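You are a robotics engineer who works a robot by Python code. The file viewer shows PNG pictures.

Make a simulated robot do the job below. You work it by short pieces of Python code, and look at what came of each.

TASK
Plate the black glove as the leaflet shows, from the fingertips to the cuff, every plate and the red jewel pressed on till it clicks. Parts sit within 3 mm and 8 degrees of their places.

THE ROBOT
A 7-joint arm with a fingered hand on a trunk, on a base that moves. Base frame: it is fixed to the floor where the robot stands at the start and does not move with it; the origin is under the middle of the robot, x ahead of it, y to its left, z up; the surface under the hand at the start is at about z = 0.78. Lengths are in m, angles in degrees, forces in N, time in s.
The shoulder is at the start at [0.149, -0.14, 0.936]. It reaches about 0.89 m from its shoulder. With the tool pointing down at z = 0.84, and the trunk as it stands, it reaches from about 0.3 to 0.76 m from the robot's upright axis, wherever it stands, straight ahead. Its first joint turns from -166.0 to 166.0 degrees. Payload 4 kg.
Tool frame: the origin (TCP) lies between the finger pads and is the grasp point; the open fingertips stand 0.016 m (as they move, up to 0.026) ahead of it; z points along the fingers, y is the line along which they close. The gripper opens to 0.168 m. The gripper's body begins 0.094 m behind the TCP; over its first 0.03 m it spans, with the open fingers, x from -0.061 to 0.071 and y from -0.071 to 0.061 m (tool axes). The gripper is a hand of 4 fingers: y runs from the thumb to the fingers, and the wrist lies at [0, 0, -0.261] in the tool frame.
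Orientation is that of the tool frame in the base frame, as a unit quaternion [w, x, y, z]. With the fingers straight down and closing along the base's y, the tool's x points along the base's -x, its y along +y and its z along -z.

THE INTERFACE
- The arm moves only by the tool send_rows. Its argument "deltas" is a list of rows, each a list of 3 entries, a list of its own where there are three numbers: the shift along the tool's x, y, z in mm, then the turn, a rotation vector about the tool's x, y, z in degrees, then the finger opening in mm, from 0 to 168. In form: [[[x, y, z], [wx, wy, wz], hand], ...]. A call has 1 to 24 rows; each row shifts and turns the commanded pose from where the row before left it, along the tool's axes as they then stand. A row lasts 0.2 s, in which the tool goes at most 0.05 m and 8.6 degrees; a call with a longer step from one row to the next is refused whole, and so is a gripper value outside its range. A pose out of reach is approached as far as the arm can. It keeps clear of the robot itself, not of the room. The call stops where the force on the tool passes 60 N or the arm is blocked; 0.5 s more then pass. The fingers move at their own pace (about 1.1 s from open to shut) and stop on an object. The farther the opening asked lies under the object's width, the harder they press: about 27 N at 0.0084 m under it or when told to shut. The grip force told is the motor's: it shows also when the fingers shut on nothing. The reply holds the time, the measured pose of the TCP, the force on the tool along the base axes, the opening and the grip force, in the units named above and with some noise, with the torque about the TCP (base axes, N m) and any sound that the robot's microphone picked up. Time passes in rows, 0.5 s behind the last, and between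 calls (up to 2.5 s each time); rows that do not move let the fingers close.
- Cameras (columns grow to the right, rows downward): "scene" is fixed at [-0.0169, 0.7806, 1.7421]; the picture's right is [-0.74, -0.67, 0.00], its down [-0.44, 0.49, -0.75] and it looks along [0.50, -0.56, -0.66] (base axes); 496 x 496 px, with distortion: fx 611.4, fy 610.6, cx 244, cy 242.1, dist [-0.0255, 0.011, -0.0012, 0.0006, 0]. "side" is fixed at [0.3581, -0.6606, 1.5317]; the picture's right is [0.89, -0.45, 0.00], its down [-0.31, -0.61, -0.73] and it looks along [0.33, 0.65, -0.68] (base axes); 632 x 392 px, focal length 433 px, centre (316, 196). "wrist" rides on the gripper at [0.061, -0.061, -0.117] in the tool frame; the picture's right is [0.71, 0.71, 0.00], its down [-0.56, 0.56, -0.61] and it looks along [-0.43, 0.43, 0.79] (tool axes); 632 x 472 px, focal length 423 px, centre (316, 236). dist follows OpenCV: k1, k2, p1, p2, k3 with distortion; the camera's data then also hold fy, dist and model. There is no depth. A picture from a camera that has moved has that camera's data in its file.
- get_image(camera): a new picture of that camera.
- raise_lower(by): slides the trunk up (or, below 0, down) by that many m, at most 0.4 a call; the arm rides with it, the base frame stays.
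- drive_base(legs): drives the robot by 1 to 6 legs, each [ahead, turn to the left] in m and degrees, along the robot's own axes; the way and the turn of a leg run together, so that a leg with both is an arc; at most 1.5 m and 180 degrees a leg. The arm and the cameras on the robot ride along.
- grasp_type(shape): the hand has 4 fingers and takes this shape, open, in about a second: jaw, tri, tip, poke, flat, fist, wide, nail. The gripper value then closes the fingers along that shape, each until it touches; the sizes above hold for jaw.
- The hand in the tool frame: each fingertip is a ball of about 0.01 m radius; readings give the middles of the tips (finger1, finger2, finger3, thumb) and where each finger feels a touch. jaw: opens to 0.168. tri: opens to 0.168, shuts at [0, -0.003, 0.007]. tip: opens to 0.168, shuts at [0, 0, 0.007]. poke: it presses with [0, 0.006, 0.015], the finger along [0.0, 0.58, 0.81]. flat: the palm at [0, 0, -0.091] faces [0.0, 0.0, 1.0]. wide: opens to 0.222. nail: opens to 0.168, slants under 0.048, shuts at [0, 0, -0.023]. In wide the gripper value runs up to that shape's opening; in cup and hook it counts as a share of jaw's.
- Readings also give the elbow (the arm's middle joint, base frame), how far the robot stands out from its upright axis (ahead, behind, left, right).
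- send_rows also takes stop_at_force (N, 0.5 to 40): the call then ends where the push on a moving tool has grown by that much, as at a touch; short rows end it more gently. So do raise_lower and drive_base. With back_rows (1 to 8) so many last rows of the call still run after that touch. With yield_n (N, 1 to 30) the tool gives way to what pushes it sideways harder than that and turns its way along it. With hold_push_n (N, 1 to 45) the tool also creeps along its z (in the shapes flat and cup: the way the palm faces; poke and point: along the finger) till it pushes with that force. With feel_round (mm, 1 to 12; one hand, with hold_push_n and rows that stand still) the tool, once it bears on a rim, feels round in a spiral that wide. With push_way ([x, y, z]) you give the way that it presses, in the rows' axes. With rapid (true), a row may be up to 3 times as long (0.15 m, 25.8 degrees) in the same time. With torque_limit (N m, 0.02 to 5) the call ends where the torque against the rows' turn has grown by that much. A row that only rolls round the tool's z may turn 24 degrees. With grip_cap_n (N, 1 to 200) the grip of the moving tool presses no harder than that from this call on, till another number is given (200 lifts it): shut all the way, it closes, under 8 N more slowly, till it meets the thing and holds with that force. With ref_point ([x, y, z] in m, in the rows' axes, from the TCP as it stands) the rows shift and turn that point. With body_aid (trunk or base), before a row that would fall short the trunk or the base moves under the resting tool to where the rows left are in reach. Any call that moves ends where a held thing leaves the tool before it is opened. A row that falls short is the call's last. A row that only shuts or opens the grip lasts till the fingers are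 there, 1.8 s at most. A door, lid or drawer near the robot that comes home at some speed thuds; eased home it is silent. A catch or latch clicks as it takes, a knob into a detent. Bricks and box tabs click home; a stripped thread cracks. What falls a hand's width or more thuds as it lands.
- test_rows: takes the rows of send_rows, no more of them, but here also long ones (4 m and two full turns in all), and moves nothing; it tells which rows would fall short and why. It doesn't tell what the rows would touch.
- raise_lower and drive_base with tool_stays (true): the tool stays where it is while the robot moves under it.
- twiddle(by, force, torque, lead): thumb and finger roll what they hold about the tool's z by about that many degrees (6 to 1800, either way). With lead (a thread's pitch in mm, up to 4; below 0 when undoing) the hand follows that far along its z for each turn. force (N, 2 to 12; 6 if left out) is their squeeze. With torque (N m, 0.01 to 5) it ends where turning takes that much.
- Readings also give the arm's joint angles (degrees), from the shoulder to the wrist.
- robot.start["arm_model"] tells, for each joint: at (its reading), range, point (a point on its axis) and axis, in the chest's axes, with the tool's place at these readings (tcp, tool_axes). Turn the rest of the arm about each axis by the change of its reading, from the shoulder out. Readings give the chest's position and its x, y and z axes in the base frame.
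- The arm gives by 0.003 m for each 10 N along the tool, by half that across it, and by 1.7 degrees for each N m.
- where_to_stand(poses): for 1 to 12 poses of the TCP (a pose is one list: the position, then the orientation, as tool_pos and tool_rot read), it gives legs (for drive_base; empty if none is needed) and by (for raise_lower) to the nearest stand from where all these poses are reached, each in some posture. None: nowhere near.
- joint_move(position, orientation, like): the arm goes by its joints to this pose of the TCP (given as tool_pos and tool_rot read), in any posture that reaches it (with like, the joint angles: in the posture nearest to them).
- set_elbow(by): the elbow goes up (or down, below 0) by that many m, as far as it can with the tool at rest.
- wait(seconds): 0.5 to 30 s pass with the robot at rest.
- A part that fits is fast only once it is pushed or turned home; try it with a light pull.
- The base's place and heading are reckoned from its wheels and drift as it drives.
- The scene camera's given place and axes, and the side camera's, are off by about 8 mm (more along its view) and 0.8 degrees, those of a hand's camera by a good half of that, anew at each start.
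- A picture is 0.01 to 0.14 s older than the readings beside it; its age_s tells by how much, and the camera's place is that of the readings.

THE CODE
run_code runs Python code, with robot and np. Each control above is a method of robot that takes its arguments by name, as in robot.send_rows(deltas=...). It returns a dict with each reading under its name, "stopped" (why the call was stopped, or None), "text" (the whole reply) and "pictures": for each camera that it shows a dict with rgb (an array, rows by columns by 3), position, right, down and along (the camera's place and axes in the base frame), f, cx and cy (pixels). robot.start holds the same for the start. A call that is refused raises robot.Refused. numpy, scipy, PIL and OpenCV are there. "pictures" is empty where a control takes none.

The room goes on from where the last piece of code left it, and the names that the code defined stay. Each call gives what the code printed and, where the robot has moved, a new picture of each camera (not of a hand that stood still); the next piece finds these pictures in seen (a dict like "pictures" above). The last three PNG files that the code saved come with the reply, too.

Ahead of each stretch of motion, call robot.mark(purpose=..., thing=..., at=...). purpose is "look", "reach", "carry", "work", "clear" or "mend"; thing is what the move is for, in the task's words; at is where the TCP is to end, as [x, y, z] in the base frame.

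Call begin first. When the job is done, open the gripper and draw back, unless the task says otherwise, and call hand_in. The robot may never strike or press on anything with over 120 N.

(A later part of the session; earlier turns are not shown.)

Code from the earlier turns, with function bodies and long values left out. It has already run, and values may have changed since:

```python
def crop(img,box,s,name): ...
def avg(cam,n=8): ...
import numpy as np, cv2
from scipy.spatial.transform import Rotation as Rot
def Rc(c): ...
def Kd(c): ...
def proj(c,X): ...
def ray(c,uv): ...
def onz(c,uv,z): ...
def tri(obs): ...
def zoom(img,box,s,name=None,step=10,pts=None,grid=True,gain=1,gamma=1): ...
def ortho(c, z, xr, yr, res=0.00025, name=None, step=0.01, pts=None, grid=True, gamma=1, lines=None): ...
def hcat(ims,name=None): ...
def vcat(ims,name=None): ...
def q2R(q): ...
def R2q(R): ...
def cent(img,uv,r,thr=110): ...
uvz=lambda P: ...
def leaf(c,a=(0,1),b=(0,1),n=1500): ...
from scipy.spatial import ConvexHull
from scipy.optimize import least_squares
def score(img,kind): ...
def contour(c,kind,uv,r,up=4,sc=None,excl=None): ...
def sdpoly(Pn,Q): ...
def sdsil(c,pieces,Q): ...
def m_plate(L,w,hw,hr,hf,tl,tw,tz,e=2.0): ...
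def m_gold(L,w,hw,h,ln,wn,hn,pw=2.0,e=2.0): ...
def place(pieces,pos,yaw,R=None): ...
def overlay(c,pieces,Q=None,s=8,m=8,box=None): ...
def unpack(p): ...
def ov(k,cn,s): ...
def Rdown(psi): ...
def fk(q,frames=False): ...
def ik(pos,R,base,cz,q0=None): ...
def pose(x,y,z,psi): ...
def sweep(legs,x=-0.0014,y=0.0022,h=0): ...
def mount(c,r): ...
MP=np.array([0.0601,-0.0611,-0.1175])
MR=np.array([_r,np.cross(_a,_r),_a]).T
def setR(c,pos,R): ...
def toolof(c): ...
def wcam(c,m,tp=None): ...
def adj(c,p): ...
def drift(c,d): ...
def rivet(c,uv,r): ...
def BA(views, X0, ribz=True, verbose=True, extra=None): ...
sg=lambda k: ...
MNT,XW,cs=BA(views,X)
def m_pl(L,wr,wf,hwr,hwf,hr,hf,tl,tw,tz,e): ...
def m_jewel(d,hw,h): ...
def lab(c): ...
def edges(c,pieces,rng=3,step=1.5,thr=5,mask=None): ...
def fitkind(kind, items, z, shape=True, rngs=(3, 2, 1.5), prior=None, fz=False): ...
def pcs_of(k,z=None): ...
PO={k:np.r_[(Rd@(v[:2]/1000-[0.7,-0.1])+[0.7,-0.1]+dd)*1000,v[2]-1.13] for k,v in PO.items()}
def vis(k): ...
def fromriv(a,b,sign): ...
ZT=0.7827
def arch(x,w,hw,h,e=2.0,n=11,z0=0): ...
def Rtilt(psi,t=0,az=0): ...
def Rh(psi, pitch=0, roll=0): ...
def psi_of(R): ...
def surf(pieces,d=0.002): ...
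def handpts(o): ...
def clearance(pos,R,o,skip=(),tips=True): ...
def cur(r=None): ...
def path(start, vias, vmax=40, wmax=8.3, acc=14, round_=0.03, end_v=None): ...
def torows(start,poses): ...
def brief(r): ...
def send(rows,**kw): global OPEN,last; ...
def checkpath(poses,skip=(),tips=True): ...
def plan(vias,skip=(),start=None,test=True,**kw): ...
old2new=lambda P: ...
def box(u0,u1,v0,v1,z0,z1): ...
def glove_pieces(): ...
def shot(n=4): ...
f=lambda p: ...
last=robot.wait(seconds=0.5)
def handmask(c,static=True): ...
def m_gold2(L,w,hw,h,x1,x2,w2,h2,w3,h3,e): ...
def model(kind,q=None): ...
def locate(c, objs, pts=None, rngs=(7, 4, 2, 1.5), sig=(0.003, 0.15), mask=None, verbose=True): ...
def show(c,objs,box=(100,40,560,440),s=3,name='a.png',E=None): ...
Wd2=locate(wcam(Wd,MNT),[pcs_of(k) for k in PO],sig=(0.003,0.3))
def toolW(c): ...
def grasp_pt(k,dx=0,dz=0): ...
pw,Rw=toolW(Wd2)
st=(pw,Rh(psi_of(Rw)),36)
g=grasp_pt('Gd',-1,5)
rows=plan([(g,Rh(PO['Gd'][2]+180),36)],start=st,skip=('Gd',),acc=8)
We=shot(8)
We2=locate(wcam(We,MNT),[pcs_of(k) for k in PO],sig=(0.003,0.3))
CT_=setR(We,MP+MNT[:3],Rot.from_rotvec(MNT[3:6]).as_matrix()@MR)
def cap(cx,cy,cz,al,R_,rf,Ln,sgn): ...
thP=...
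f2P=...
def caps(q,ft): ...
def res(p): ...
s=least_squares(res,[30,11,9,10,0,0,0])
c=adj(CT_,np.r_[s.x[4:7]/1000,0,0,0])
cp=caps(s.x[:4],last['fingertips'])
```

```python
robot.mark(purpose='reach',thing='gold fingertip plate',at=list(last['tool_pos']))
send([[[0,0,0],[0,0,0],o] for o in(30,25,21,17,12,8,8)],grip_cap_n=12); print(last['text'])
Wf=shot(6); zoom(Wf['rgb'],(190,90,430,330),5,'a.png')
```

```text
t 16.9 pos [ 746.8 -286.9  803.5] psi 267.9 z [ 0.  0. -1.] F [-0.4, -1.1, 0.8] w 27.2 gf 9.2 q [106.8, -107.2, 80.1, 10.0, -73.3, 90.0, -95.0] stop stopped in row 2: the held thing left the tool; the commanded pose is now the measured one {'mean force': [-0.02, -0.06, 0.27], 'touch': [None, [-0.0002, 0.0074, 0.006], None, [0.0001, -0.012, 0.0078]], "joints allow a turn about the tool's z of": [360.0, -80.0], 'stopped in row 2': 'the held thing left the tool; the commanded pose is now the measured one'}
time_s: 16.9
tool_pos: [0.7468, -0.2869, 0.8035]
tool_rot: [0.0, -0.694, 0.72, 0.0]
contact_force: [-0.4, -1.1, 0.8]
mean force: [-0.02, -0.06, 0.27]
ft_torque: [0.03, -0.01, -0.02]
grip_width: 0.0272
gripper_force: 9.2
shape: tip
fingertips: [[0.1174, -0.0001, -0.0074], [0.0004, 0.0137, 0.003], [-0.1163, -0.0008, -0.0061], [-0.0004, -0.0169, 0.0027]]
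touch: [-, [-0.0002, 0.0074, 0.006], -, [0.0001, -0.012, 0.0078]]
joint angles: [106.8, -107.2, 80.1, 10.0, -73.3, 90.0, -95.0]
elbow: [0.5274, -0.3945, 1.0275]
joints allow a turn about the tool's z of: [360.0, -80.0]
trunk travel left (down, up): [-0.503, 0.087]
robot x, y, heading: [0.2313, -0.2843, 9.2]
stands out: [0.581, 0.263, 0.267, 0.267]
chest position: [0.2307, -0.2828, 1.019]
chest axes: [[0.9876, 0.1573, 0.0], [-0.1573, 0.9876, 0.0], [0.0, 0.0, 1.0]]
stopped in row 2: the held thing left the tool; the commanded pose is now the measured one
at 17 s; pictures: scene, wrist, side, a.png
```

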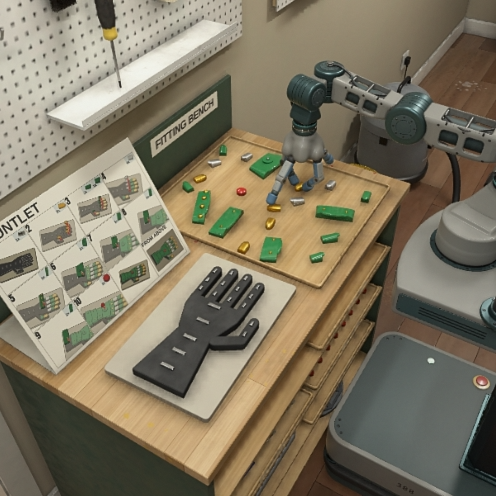

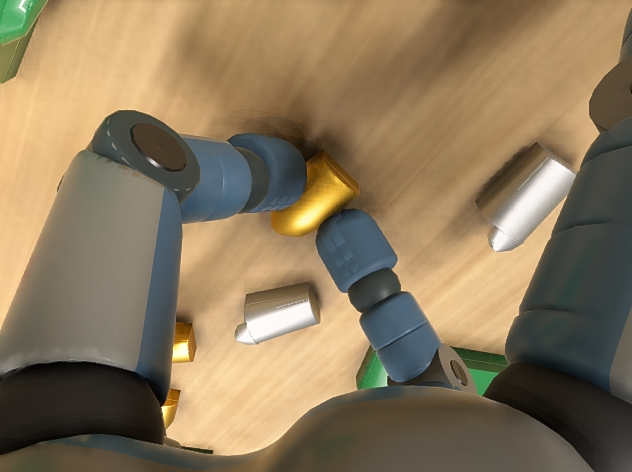

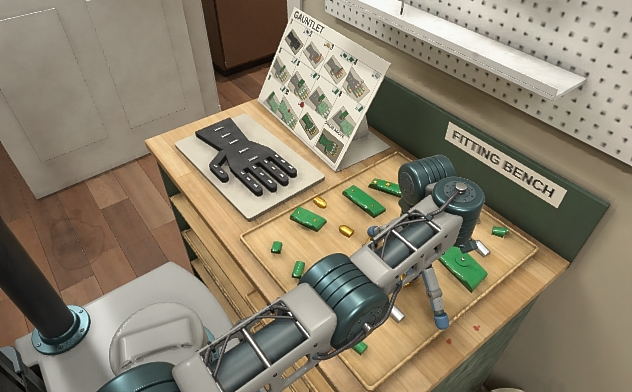

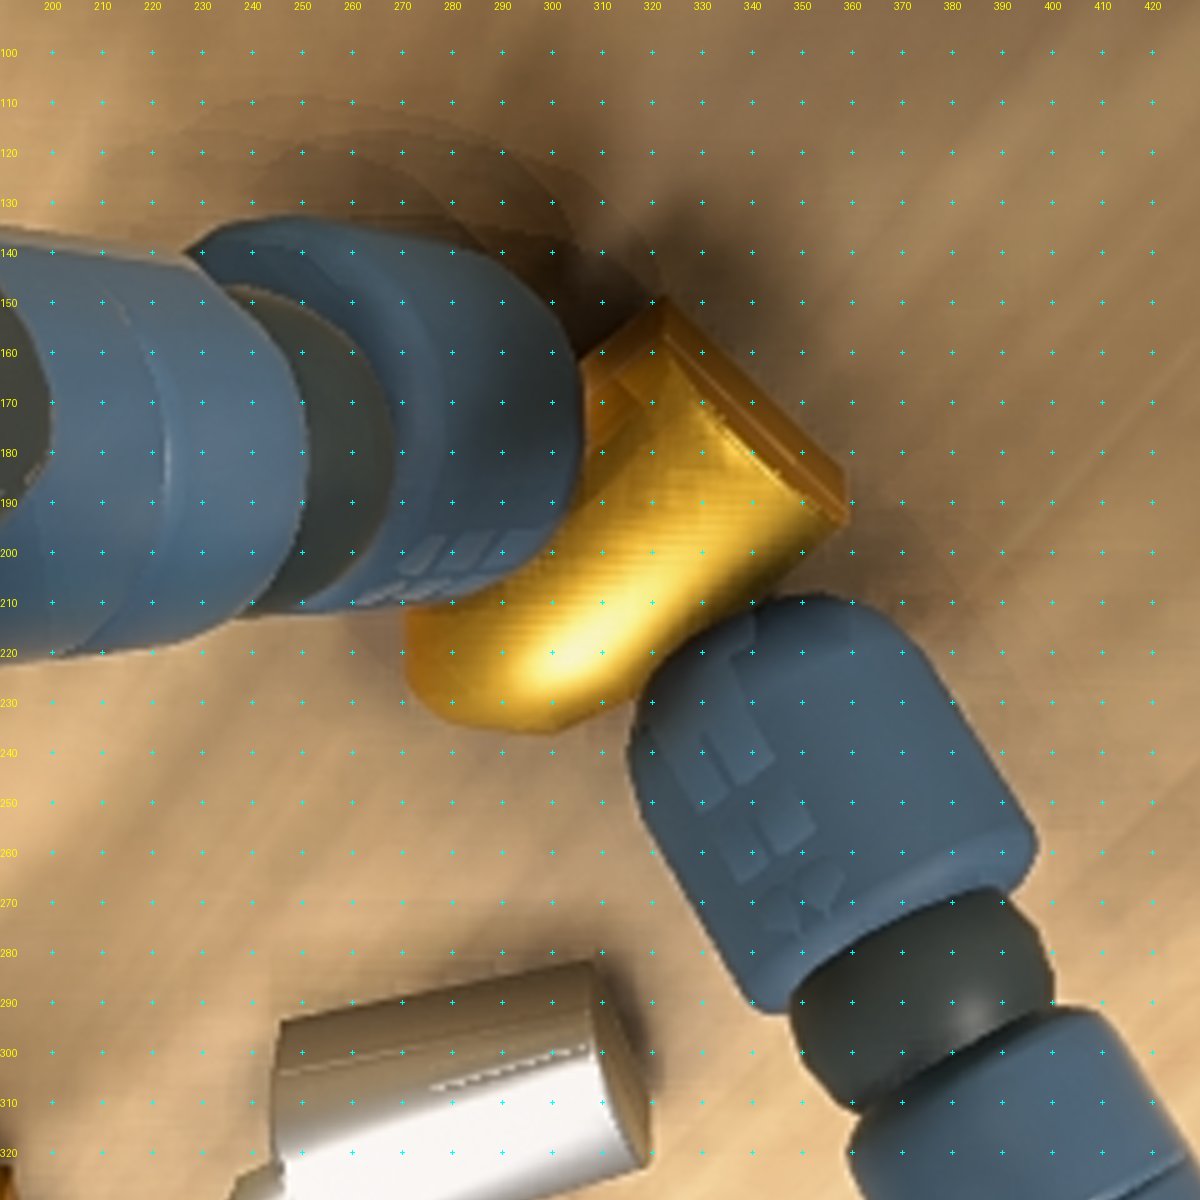

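```python
send([[[0,0,0],[0,0,0],0]]*3,grip_cap_n=12); print(last['text'])
Wf=shot(6); zoom(Wf['rgb'],(190,90,430,330),5,'a.png')
```

```text
t 18.0 pos [ 746.1 -285.7  804.2] psi 267.9 z [ 0.  0. -1.] F [-0.7, 0.4, 2.3] w 23.8 gf 4.8 q [106.9, -107.2, 80.0, 10.0, -73.4, 90.0, -95.0] stop None {'mean force': [-0.59, -0.13, 2.98], 'touch': [None, [-0.0007, 0.0079, 0.0076], None, [-0.0003, -0.0107, 0.009]], "joints allow a turn about the tool's z of": [360.0, -80.0]}
time_s: 18.0
tool_pos: [0.7461, -0.2857, 0.8042]
tool_rot: [0.0, -0.694, 0.72, 0.0]
contact_force: [-0.7, 0.4, 2.3]
mean force: [-0.59, -0.13, 2.98]
ft_torque: [0.01, 0.01, -0.01]
grip_width: 0.0238
gripper_force: 4.8
shape: tip
fingertips: [[0.1121, -0.0002, -0.0026], [0.0001, 0.0147, 0.0032], [-0.1119, -0.0001, -0.0033], [-0.0001, -0.0182, 0.0042]]
touch: [-, [-0.0007, 0.0079, 0.0076], -, [-0.0003, -0.0107, 0.009]]
joint angles: [106.9, -107.2, 80.0, 10.0, -73.4, 90.0, -95.0]
elbow: [0.5272, -0.3959, 1.0315]
joints allow a turn about the tool's z of: [360.0, -80.0]
trunk travel left (down, up): [-0.503, 0.087]
robot x, y, heading: [0.2313, -0.2843, 9.2]
stands out: [0.58, 0.263, 0.267, 0.267]
chest position: [0.2306, -0.2828, 1.019]
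chest axes: [[0.9876, 0.1573, 0.0001], [-0.1573, 0.9876, 0.0], [-0.0001, 0.0, 1.0]]
at 18 s; pictures: scene, wrist, side, a.png
```

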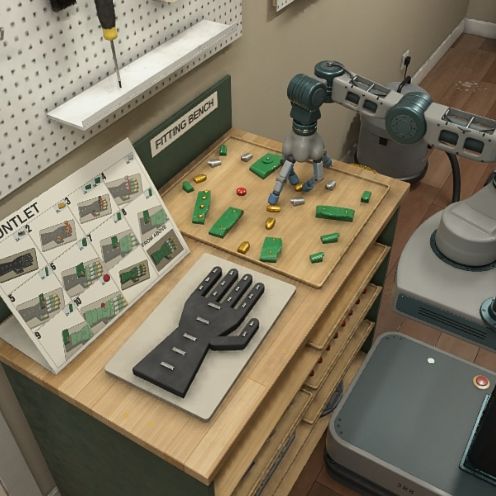

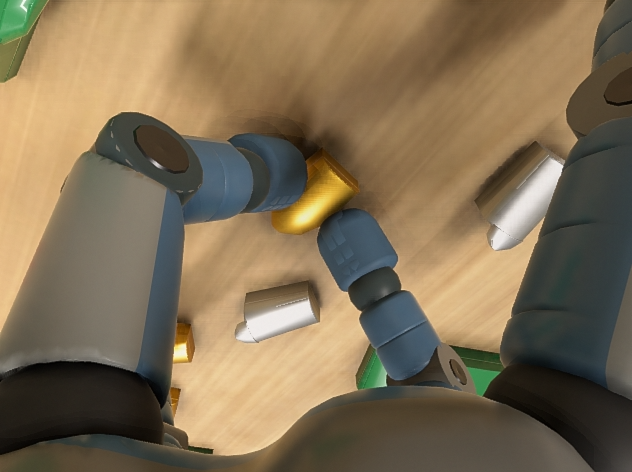

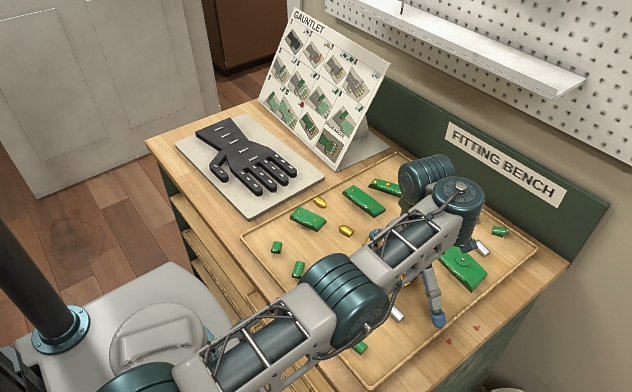

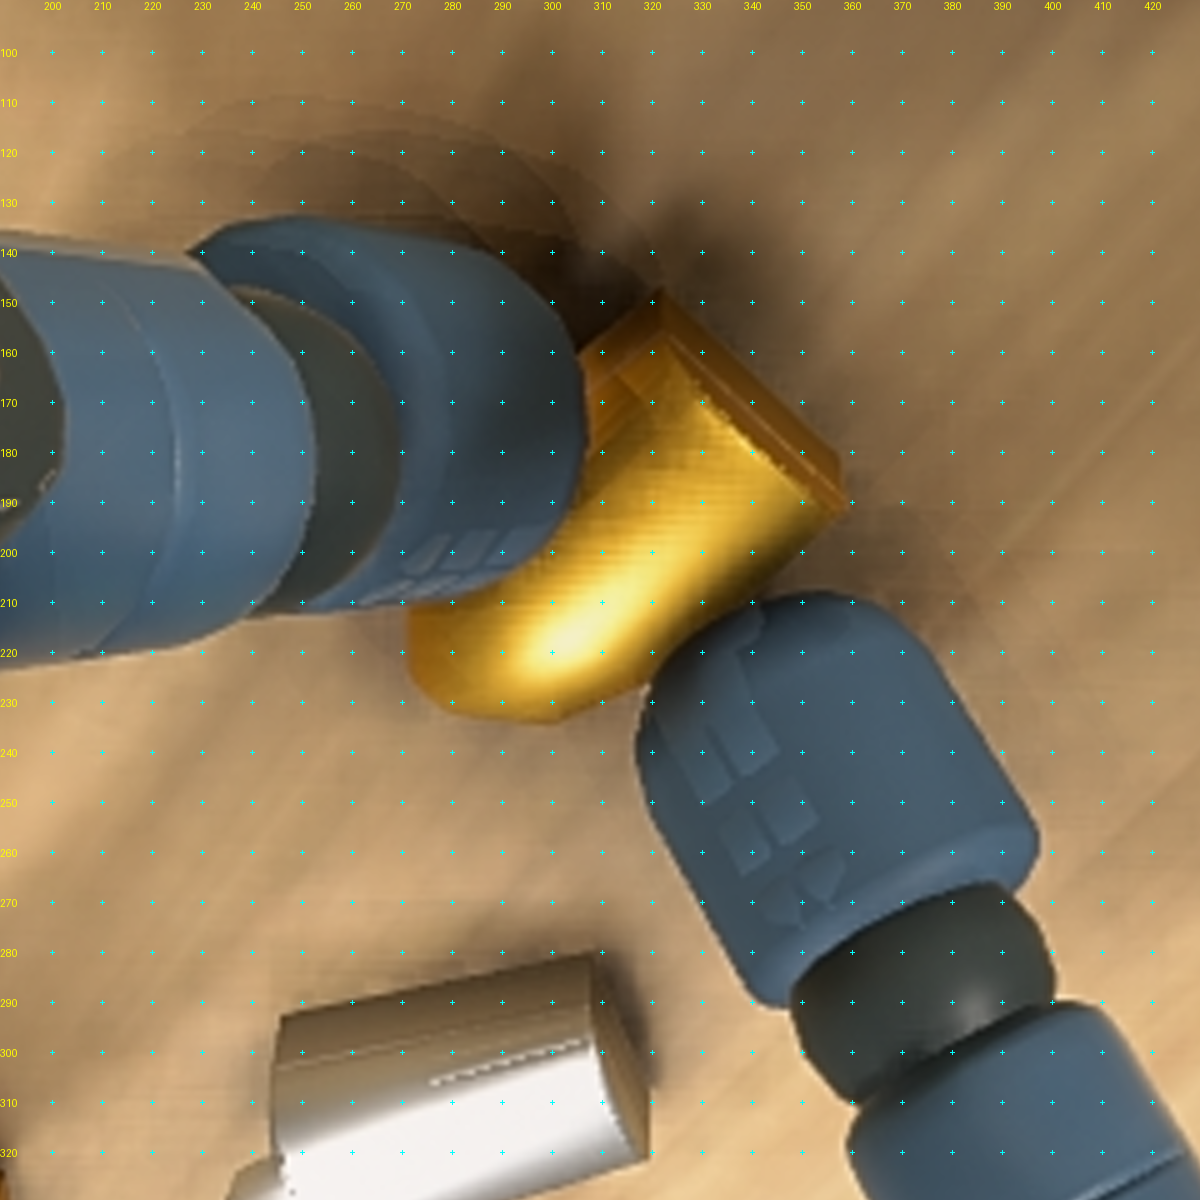

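```python
robot.mark(purpose='carry',thing='gold fingertip plate',at=[0.746,-0.286,0.844])
send([[[0,0,-z],[0,0,0],0] for z in(3,6,10,12,9)]); print(last['text'])
Wg=shot(6); zoom(Wg['rgb'],(190,90,430,330),5,'a.png')
```

```text
t 19.2 pos [ 746.5 -286.1  817.3] psi 267.9 z [-0.001 -0.001 -1.   ] F [-0.2, -1.2, -1.0] w 9.4 gf 0.2 q [107.9, -108.2, 76.9, 13.2, -70.3, 90.0, -98.0] stop stopped in row 4: the held thing left the tool; the commanded pose is now the measured one {"joints allow a turn about the tool's z of": [360.0, -80.0], 'stopped in row 4': 'the held thing left the tool; the commanded pose is now the measured one'}
time_s: 19.2
tool_pos: [0.7465, -0.2861, 0.8173]
tool_rot: [-0.001, -0.694, 0.72, 0.0]
contact_force: [-0.2, -1.2, -1.0]
ft_torque: [0.01, 0.0, 0.0]
grip_width: 0.0094
gripper_force: 0.2
shape: tip
fingertips: [[0.1241, -0.0005, -0.0119], [-0.0008, 0.0135, 0.0065], [-0.1241, -0.0003, -0.0131], [0.0003, -0.0151, 0.007]]
joint angles: [107.9, -108.2, 76.9, 13.2, -70.3, 90.0, -98.0]
elbow: [0.5254, -0.3944, 1.0428]
joints allow a turn about the tool's z of: [360.0, -80.0]
trunk travel left (down, up): [-0.5, 0.09]
robot x, y, heading: [0.2314, -0.2843, 9.2]
stands out: [0.579, 0.263, 0.267, 0.267]
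chest position: [0.2302, -0.2832, 1.0165]
chest axes: [[0.9876, 0.1573, 0.0], [-0.1573, 0.9876, 0.0], [0.0, 0.0, 1.0]]
stopped in row 4: the held thing left the tool; the commanded pose is now the measured one
at 19 s; pictures: scene, wrist, side, a.png
```

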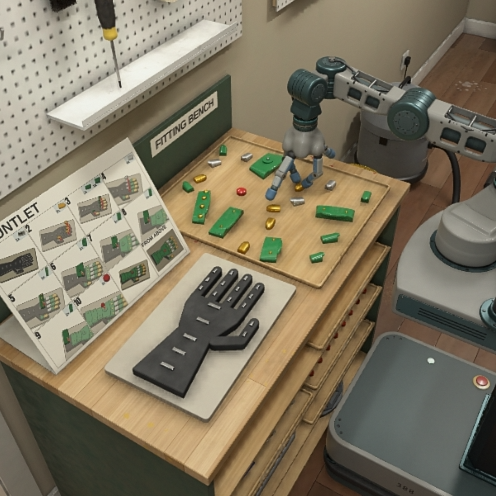

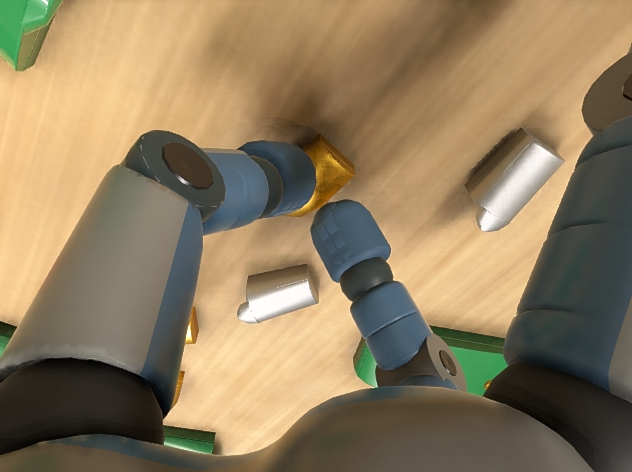

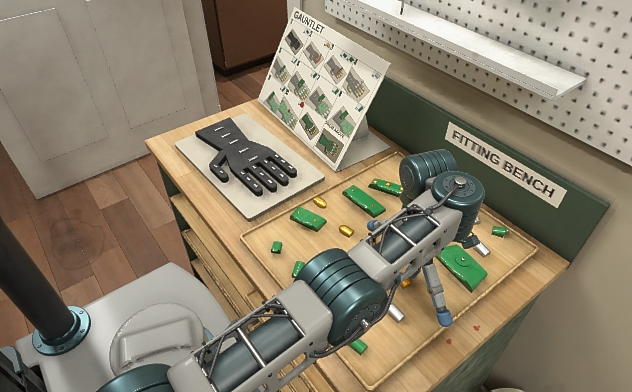

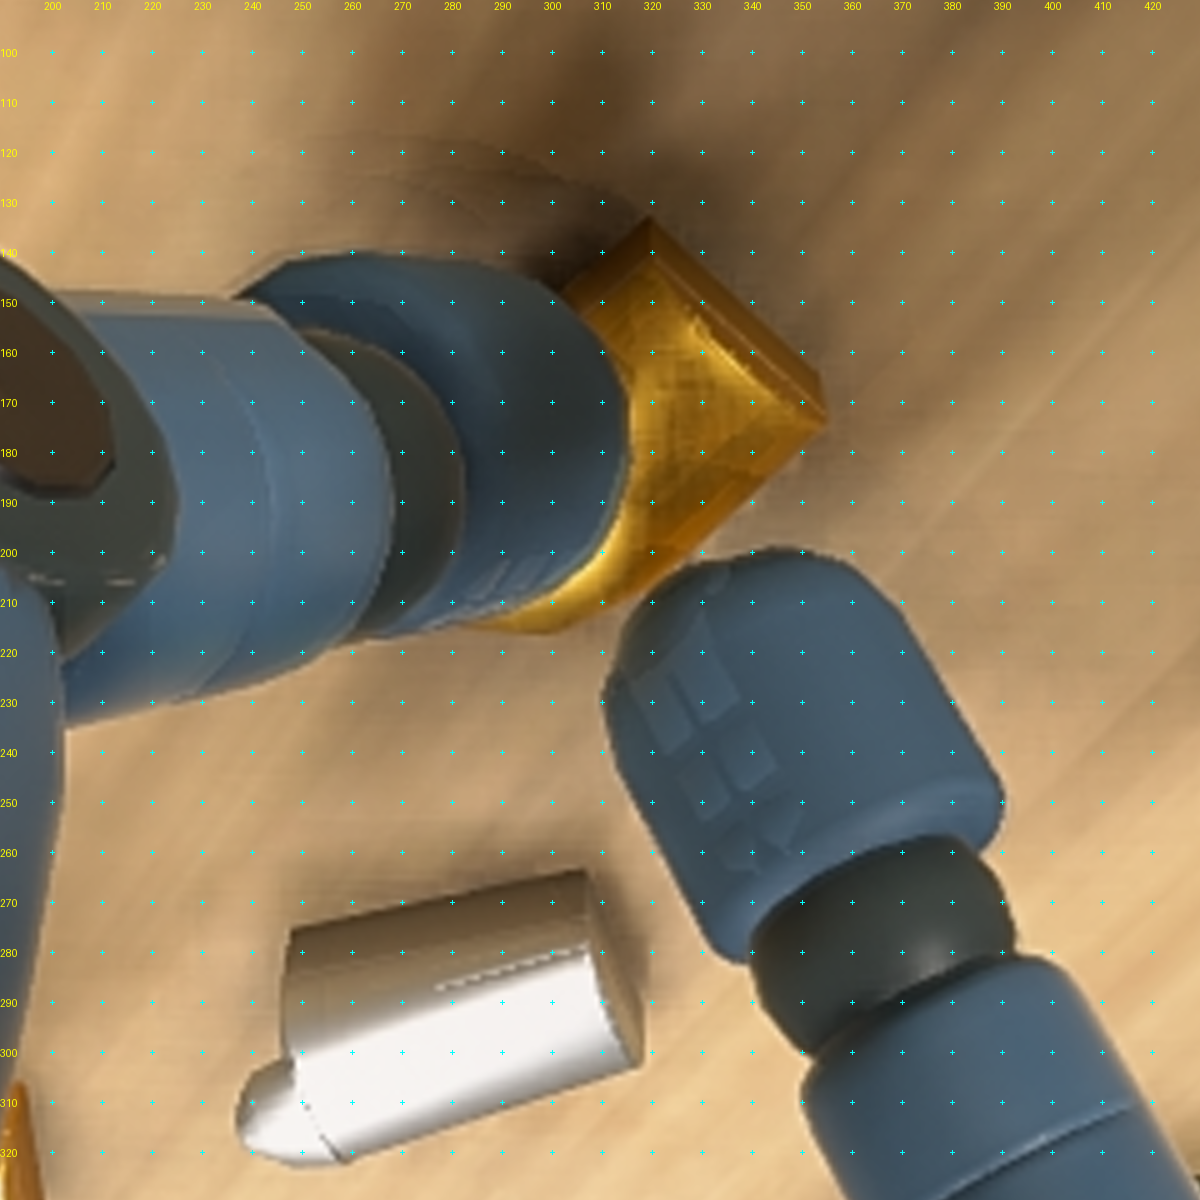

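```python
robot.mark(purpose='mend',thing='gold fingertip plate',at=[0.7465,-0.286,0.837])
send([[[0,0,-z],[0,0,0],o] for z,o in((6,20),(9,40),(5,60))],grip_cap_n=200)
last=robot.grasp_type(shape='nail'); OPEN=168; brief(last); print(last['fingertips'])
send([[[0,0,0],[0,0,0],32]]); print(last['fingertips'])
last=robot.wait(seconds=0.7); print(last['text'])
Wh=shot(6); zoom(Wh['rgb'],(150,70,470,390),4,'a.png')
Sn=avg('scene',4); zoom(Sn['rgb'],(255,110,350,210),10,'b.png',grid=False)
```

```text
t 20.5 pos [ 746.  -287.5  835.9] psi 267.9 z [ 0.  0. -1.] F [-0.4, -0.8, 0.2] w 58.9 gf 0.1 q [107.0, -107.4, 72.6, 17.5, -70.3, 90.0, -98.0] stop None {"joints allow a turn about the tool's z of": [360.0, -80.0]}
t 21.4 pos [ 746.  -287.4  835.9] psi 267.9 z [-0.001 -0.001 -1.   ] F [0.3, -0.5, -0.2] w 167.5 gf 0.0 q [107.0, -107.4, 72.5, 17.5, -70.3, 90.0, -98.0] stop None {}
[[0.1245, -0.0006, -0.0133], [0.0002, 0.0913, 0.0073], [-0.1241, -0.0003, -0.0131], [-0.0001, -0.092, 0.0069]]
t 24.2 pos [ 746.  -287.5  835.9] psi 267.9 z [-0.001 -0.001 -1.   ] F [0.2, -1.1, -0.8] w 32.2 gf 0.1 q [107.0, -107.4, 72.5, 17.5, -70.3, 90.0, -98.0] stop None {'mean force': [0.15, -0.07, 0.03], "joints allow a turn about the tool's z of": [360.0, -80.0]}
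[[0.1233, 0.0004, -0.0121], [0.0, 0.0251, -0.0252], [-0.1236, -0.0001, -0.012], [-0.0004, -0.0255, -0.0241]]
time_s: 24.9
tool_pos: [0.746, -0.2875, 0.8359]
tool_rot: [-0.001, -0.694, 0.72, 0.0]
contact_force: [-0.8, -0.8, -0.1]
mean force: [-0.12, 0.11, 0.32]
ft_torque: [0.01, 0.01, 0.0]
grip_width: 0.0321
gripper_force: 0.0
shape: nail
fingertips: [[0.1233, 0.0003, -0.0114], [0.0004, 0.0267, -0.0234], [-0.1245, -0.0002, -0.012], [-0.0004, -0.0255, -0.0241]]
joint angles: [107.0, -107.4, 72.5, 17.5, -70.3, 90.0, -98.0]
elbow: [0.5221, -0.3939, 1.0626]
trunk travel left (down, up): [-0.5, 0.09]
robot x, y, heading: [0.2313, -0.2843, 9.2]
stands out: [0.603, 0.263, 0.267, 0.267]
chest position: [0.2302, -0.2832, 1.0165]
chest axes: [[0.9876, 0.1573, 0.0], [-0.1573, 0.9876, 0.0], [0.0, 0.0, 1.0]]
at 25 s; pictures: scene, wrist, side, a.png, b.png
```

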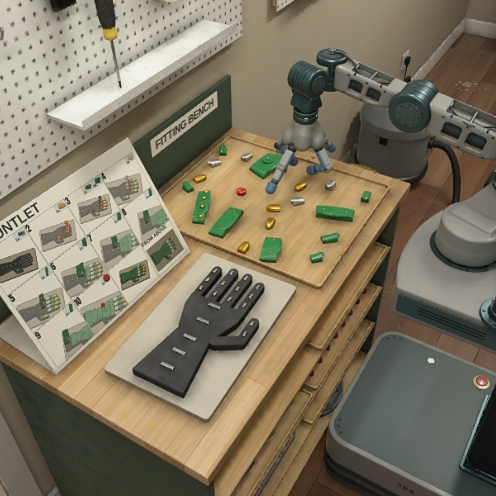

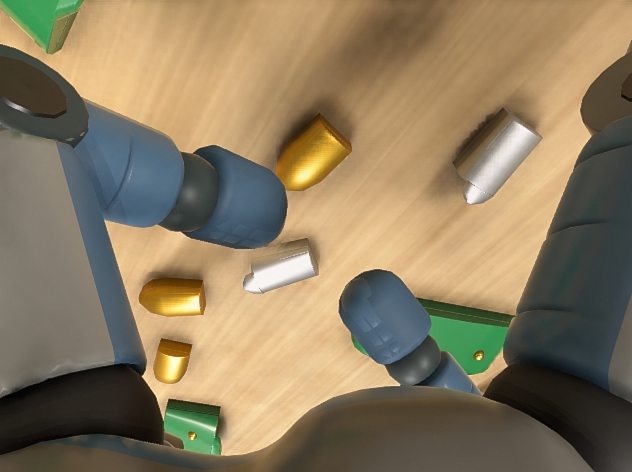

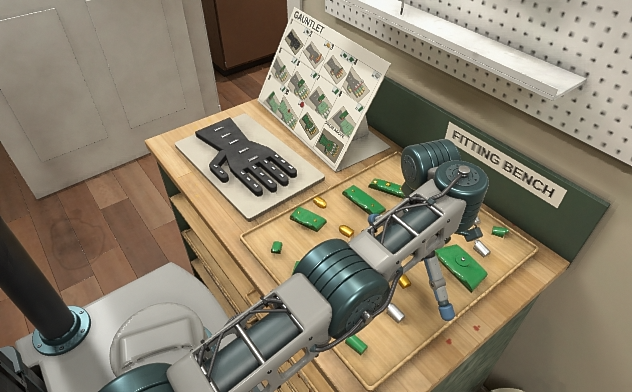

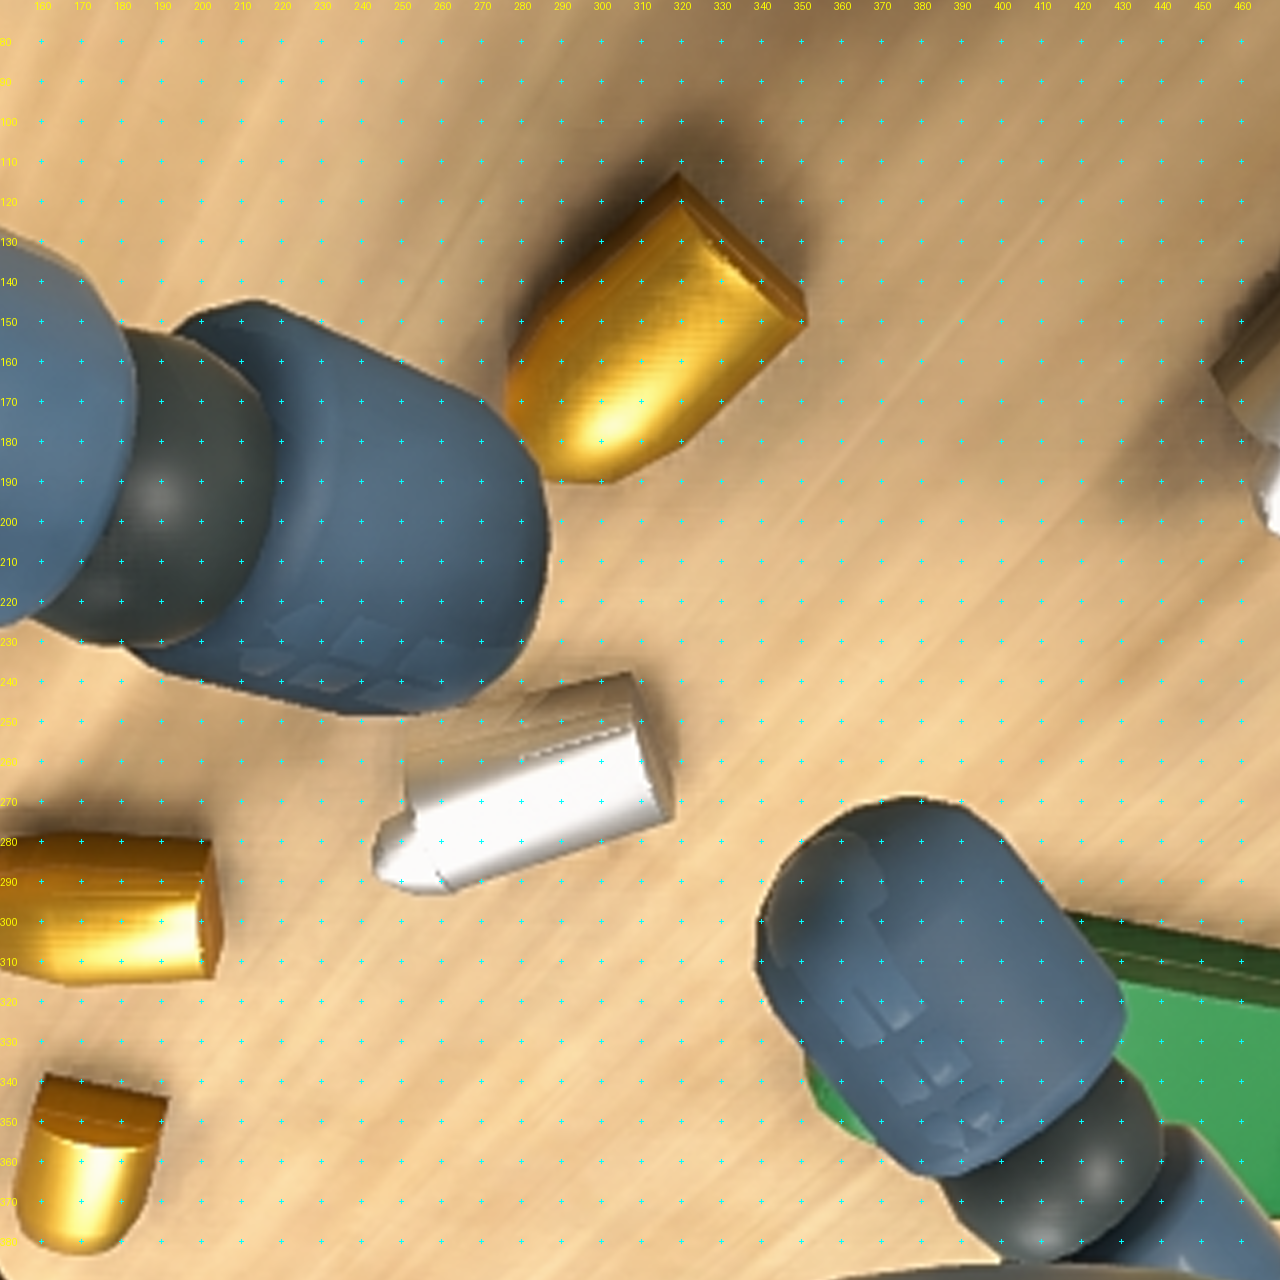

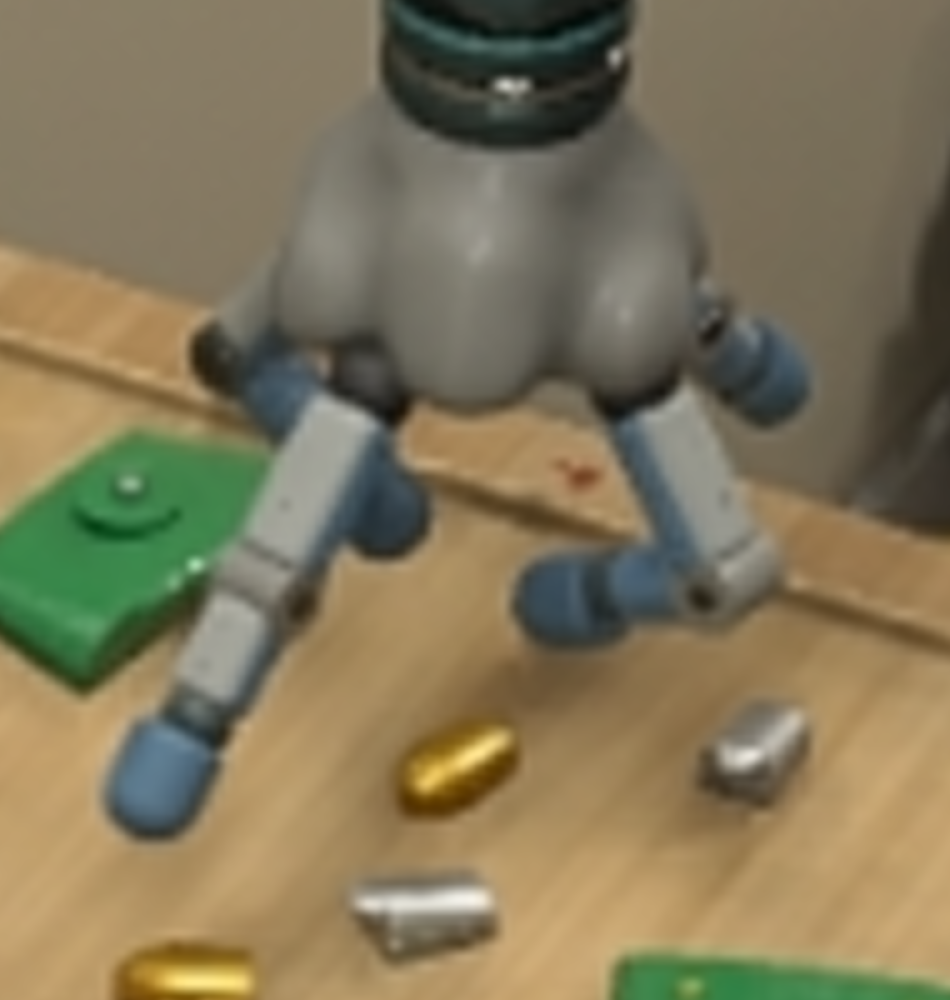

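```python
def capedges(c,pcs,rng):
    # edge points of the blue cap, distal part only
    a=c['rgb'].astype(np.float32); s=(a[...,2]-a[...,0])/(a[...,2]+a[...,0]+10)
    u=proj(c,pcs[0]); Vv=u[ConvexHull(u).vertices]; Vv=np.r_[Vv,Vv[:1]]; seg=np.diff(Vv,axis=0); ln=np.linalg.norm(seg,axis=1); cum=np.r_[0,np.cumsum(ln)]
    ss=np.arange(0,cum[-1],2); k=np.searchsorted(cum,ss,side='right')-1; q=Vv[k]+seg[k]*((ss-cum[k])/ln[k])[:,None]; n=np.c_[seg[k,1],-seg[k,0]]/ln[k][:,None]
    b=proj(c,pcs[0][:24].mean(0)); t=proj(c,pcs[0][-24:].mean(0)); ax=(t-b)/np.linalg.norm(t-b)
    ok=(n@ax>-0.25)&((q-b)@ax>0.15*np.linalg.norm(t-b)); q,n=q[ok],n[ok]; ts=np.arange(rng,-rng,-0.25); out=[]
    G=q[:,None]+n[:,None]*ts[None,:,None]; pr=cv2.remap(s,G[...,0].astype(np.float32),G[...,1].astype(np.float32),cv2.INTER_LINEAR)
    g=pr[:,6:]-pr[:,:-6]
    for i in range(len(q)):
        j=g[i].argmax()
        if g[i,j]>0.06 and 0<j<g.shape[1]-1: out.append(q[i]+n[i]*ts[j+3])
    return np.array(out)
CAP=[11.75,8.9]
def capc(y,z,al,s,x=0):  # y,z: centre of the fillet ring
    ax=np.array([0,-s*np.sin(np.radians(al)),np.cos(np.radians(al))]); return cap(*(np.array([x,y,z])+CAP[1]*ax),al,CAP[0],CAP[1],24,s)
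imgs=dict(open36=(We,[(-29,4.5,33),(29,4.5,33)]),grip=(Wf,[(-21,2,38),(19,2,38)]),shut9=(Wg,[(-16.5,4.5,40),(15,4.5,40)]),nail=(Wh,[(-28,-25,60),(28,-25,60)]))
st_={k:np.array(v[1],float) for k,v in imgs.items()}; off=np.array([-2.2,2.9,-0.7]); ks=list(imgs)
def camT(c,off): return setR(c,MP+MNT[:3]+np.asarray(off)/1000,Rot.from_rotvec(MNT[3:6]).as_matrix()@MR)
for rng in(8,5,3,2.5):
    E={(k,i):capedges(camT(imgs[k][0],off),capc(*st_[k][i],s),rng) for k in ks for i,s in enumerate((-1,1))}
    def res(p):
        CAP[:]=p[3:5]; r=[]
        for j,k in enumerate(ks):
            for i,s in enumerate((-1,1)): r.append(sdsil(camT(imgs[k][0],p[:3]),capc(*p[5+6*j+3*i:8+6*j+3*i],s),E[k,i])/0.5)
        r.append([(p[5]+p[8]+0.3)/0.3,(p[6]+p[9]-9)/0.1,(p[6]-p[9])/0.3,(p[8]-p[5]-58)/1.0]); return np.concatenate(r)
    s_=least_squares(res,np.r_[off,CAP,np.concatenate([st_[k].ravel() for k in ks])],loss='cauchy',max_nfev=8); res(s_.x); off=s_.x[:3]
    for j,k in enumerate(ks): st_[k]=s_.x[5+6*j:11+6*j].reshape(2,3)
print(off,CAP,np.median(abs(s_.fun)))
for k in ks:
    print(k,st_[k].round(1).tolist())
    for i,s in enumerate((-1,1)):
        o=capc(*st_[k][i],s)[0]*1000; print('    bottom',o[o[:,2].argmax()].round(1),'inner',o[abs(o[:,1]).argmin()].round(1))
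vcat([hcat([show(camT(imgs[k][0],off),[capc(*st_[k][i],s) for i,s in enumerate((-1,1))],(180,90,450,380),2.6,None,[E[k,0],E[k,1]]) for k in kk]) for kk in(ks[:2],ks[2:])],'a.png')
# gold in the same tool frame
for nm,c in(('open',We),('grip',Wf)):
    cc=locate(wcam(c,MNT),[pcs_of(k) for k in PO if k!='Gd'],sig=(0.003,0.3)); E_,z,e=fitkind('gold',{'Gd':[cc]},ZT,shape=False,rngs=(5,3,2)); ct=camT(c,off)
    Pc=Rc(cc).T@(np.r_[PO['Gd'][:2]/1000,ZT]-cc['position']); print(nm,PO['Gd'],(ct['position']+Rc(ct)@Pc)*1000)
```

```text
[-3.5653  3.9301  2.3472] [np.float64(11.399635740217734), np.float64(9.517231478630114)] 0.507749826975195
open36 [[-29.1, 4.7, 33.8], [28.8, 4.3, 32.5]]
    bottom [ -0.  -30.1  15.2] inner [  0.  -18.1   3. ]
    bottom [ 0.  30.  14.8] inner [-0.  17.7  2.9]
grip [[-19.0, 3.3, 39.8], [17.1, 2.2, 41.0]]
    bottom [ -0.  -21.3  14. ] inner [ 0.  -8.1  2.9]
    bottom [ 0.  19.1 13. ] inner [-0.   6.1  1.7]
shut9 [[-15.8, 4.8, 36.1], [14.0, 4.1, 38.6]]
    bottom [ -0.  -16.3  15.4] inner [ 0.  -4.8  2.7]
    bottom [ 0.  16.6 14.7] inner [-0.   3.1  4. ]
nail [[-26.4, -22.9, 61.0], [26.7, -23.1, 63.5]]
    bottom [ -0.  -27.1 -11.7] inner [  0.  -16.  -24.7]
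    bottom [  0.   27.  -11.9] inner [ -0.   16.4 -25.4]
located: shift [ 1.44 -0.43 -2.06] [-0.01  0.26 -0.06] n 210 med 0.32
open [ 746.4627 -286.8846   87.8223] [-5.1828  3.4221 21.4183]
located: shift [-2.25  3.18  1.62] [-1.74 -0.23 -0.08] n 198 med 0.64
grip [ 747.3721 -286.2438   87.5027] [-6.3938  2.263  23.8445]
at 25 s; pictures: a.png
```

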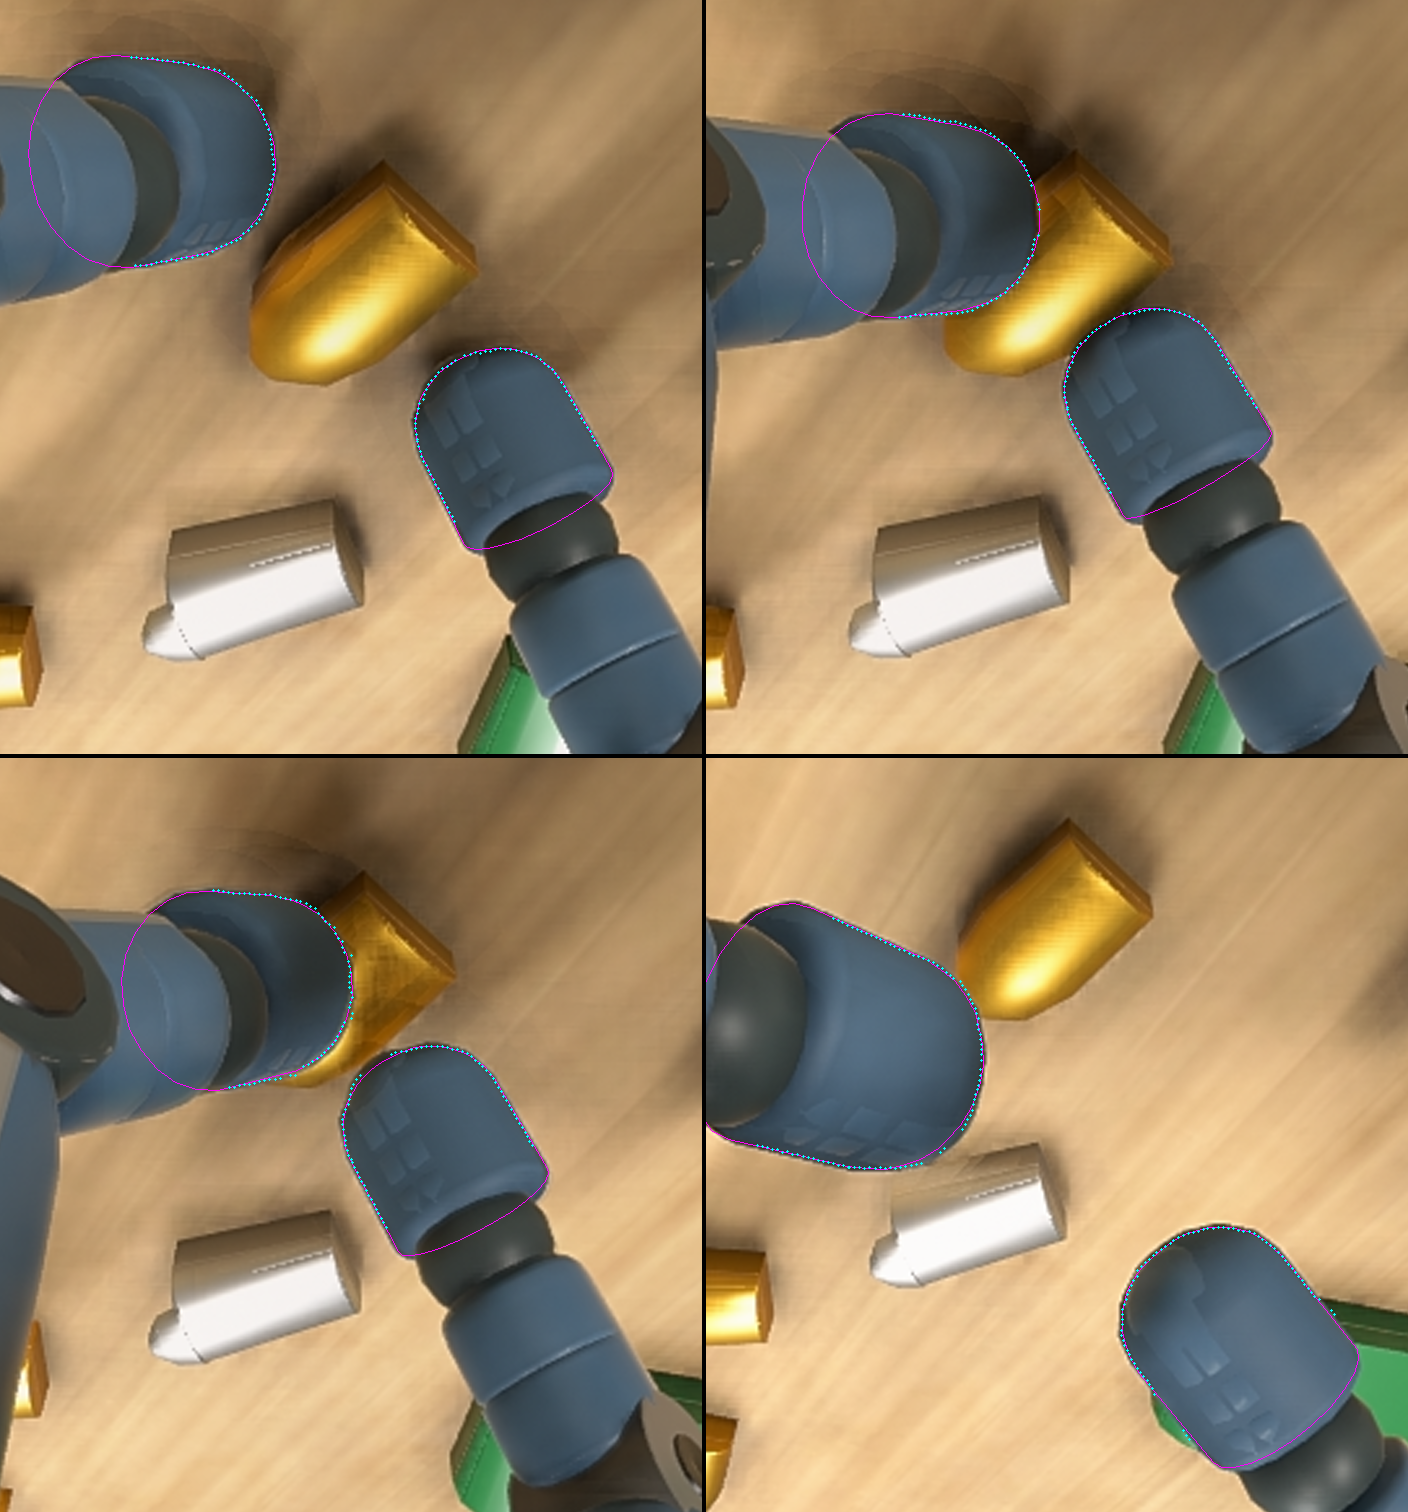

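```python
MNT0=MNT.copy(); MNT=MNT.copy(); MNT[:3]+=np.array([-0.9,1.2,-3.4])/1000
dW=np.array([-0.5,2.3,4.9])/1000
def wc(c):
    q=wcam(c,MNT); q['position']=q['position']-dW; return q
PO['Gd']=np.array([747.3,-286.2,87.5])
Wh2=locate(wc(Wh),[pcs_of(k) for k in PO if k!='Gd'],sig=(0.003,0.3)); E_,z,e=fitkind('gold',{'Gd':[Wh2]},ZT,shape=False,rngs=(5,3,2)); print(PO['Gd'],e)
pw,Rw=toolW(Wh2); print(pw,psi_of(Rw),Rw[:,2],cur()[0]-pw)
robot.mark(purpose='mend',thing='gold fingertip plate',at=(grasp_pt('Gd',-1)+dW).tolist())
last=robot.grasp_type(shape='tip'); OPEN=168
g=grasp_pt('Gd',-1,1.5); R0=Rh(psi_of(Rw)); R1=Rh(PO['Gd'][2]+180); 
fr=[0,0.02,0.05,0.1,0.17,0.26,0.37,0.5,0.64,0.78,0.9,0.97,1]; op=[135,105,80,62,48,39,34,31,31,31,31,31,31]
poses=[(pw+(g-pw)*np.array([min(1,2*f),min(1,2*f),f]),R1 if f>0.1 else R0,o) for f,o in zip(fr,op)]
send(torows((pw,R0),poses)); print(last['fingertips'])
```

```text
located: shift [ 1.89  1.3  -0.73] [-0.1   0.35 -0.11] n 286 med 0.43
[ 748.5439 -286.8041   88.64  ] 0.20309526623439786
[ 0.7468 -0.2896  0.8299] -92.22641820159201 [-0.009  -0.0024 -1.    ] [-0.0008  0.0021  0.006 ]
t 30.7 pos [ 748.2 -284.5  806.4] psi 268.5 z [-0.001 -0.001 -1.   ] F [0.7, 0.0, -0.6] w 31.9 gf 0.1 q [106.9, -107.4, 79.1, 11.0, -71.2, 90.0, -97.8] stop None {"joints allow a turn about the tool's z of": [360.0, -80.0]}
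[[0.1243, -0.0005, -0.0133], [0.0002, 0.0244, 0.0059], [-0.124, -0.0002, -0.0134], [0.0008, -0.0253, 0.0062]]
at 31 s; pictures: scene, wrist, side
```

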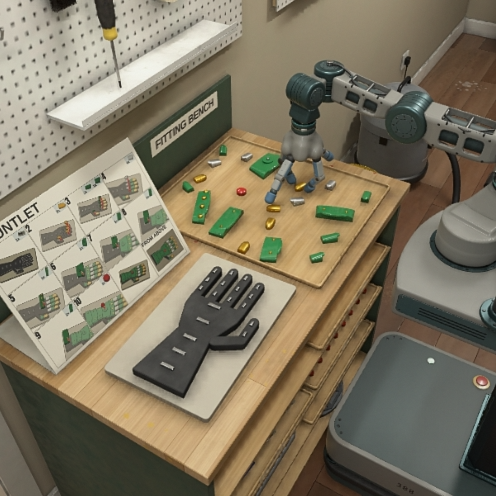

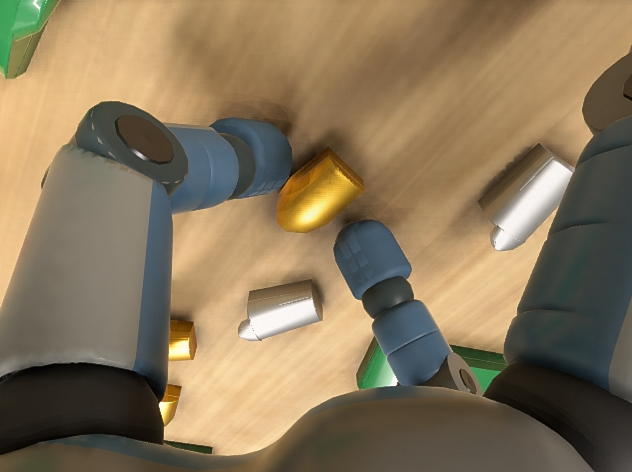

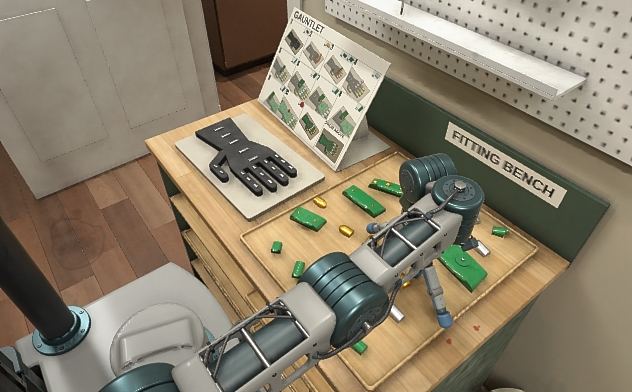

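```python
Z=[0,0,0]
send([[Z,Z,31]]*5,hold_push_n=3,grip_cap_n=5); print(last['fingertips'])
Wi0=shot(3)
send([[Z,Z,0]]*4,hold_push_n=3,grip_cap_n=5); print(last['text'])
Wi=shot(6); hcat([zoom(c['rgb'],(210,110,410,300),4) for c in(Wi0,Wi,Wf)],'a.png')
```

```text
t 32.0 pos [ 747.2 -284.2  803.4] psi 268.5 z [ 0.004 -0.001 -1.   ] F [0.4, 0.4, 5.3] w 31.1 gf 0.0 q [107.1, -107.6, 79.8, 10.0, -71.3, 90.1, -97.6] stop None {'mean force': [0.06, -0.13, 1.7], 'touch': [None, [0.0003, 0.0252, 0.0171], None, [0.0004, -0.0251, 0.0183]], "joints allow a turn about the tool's z of": [360.0, -80.0]}
[[0.1243, -0.0005, -0.0133], [0.0002, 0.0244, 0.0059], [-0.124, -0.0002, -0.0134], [0.0, -0.0242, 0.0066]]
t 33.4 pos [ 746.9 -284.2  803.3] psi 268.5 z [-0.001  0.001 -1.   ] F [0.3, 0.0, 2.1] w 16.9 gf 5.6 q [106.9, -107.4, 79.6, 10.5, -71.3, 90.0, -97.7] stop None {'mean force': [0.03, 0.09, 3.36], 'touch': [None, [0.0002, 0.012, 0.0117], None, [0.0002, -0.0114, 0.0094]], "joints allow a turn about the tool's z of": [360.0, -80.0]}
time_s: 33.4
tool_pos: [0.7469, -0.2842, 0.8033]
tool_rot: [0.0, -0.698, 0.716, 0.001]
contact_force: [0.3, 0.0, 2.1]
mean force: [0.03, 0.09, 3.36]
ft_torque: [0.0, -0.01, 0.01]
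grip_width: 0.0169
gripper_force: 5.6
shape: tip
fingertips: [[0.1159, 0.0001, -0.0059], [0.0001, 0.0175, 0.007], [-0.1148, -0.0007, -0.0064], [0.0, -0.0176, 0.0061]]
touch: [-, [0.0002, 0.012, 0.0117], -, [0.0002, -0.0114, 0.0094]]
joint angles: [106.9, -107.4, 79.6, 10.5, -71.3, 90.0, -97.7]
elbow: [0.5276, -0.3954, 1.0296]
joints allow a turn about the tool's z of: [360.0, -80.0]
trunk travel left (down, up): [-0.5, 0.09]
robot x, y, heading: [0.2313, -0.2843, 9.3]
stands out: [0.582, 0.263, 0.267, 0.267]
chest position: [0.23, -0.2832, 1.0165]
chest axes: [[0.9876, 0.1573, 0.0002], [-0.1573, 0.9876, 0.0], [-0.0002, 0.0, 1.0]]
at 33 s; pictures: scene, wrist, side
```

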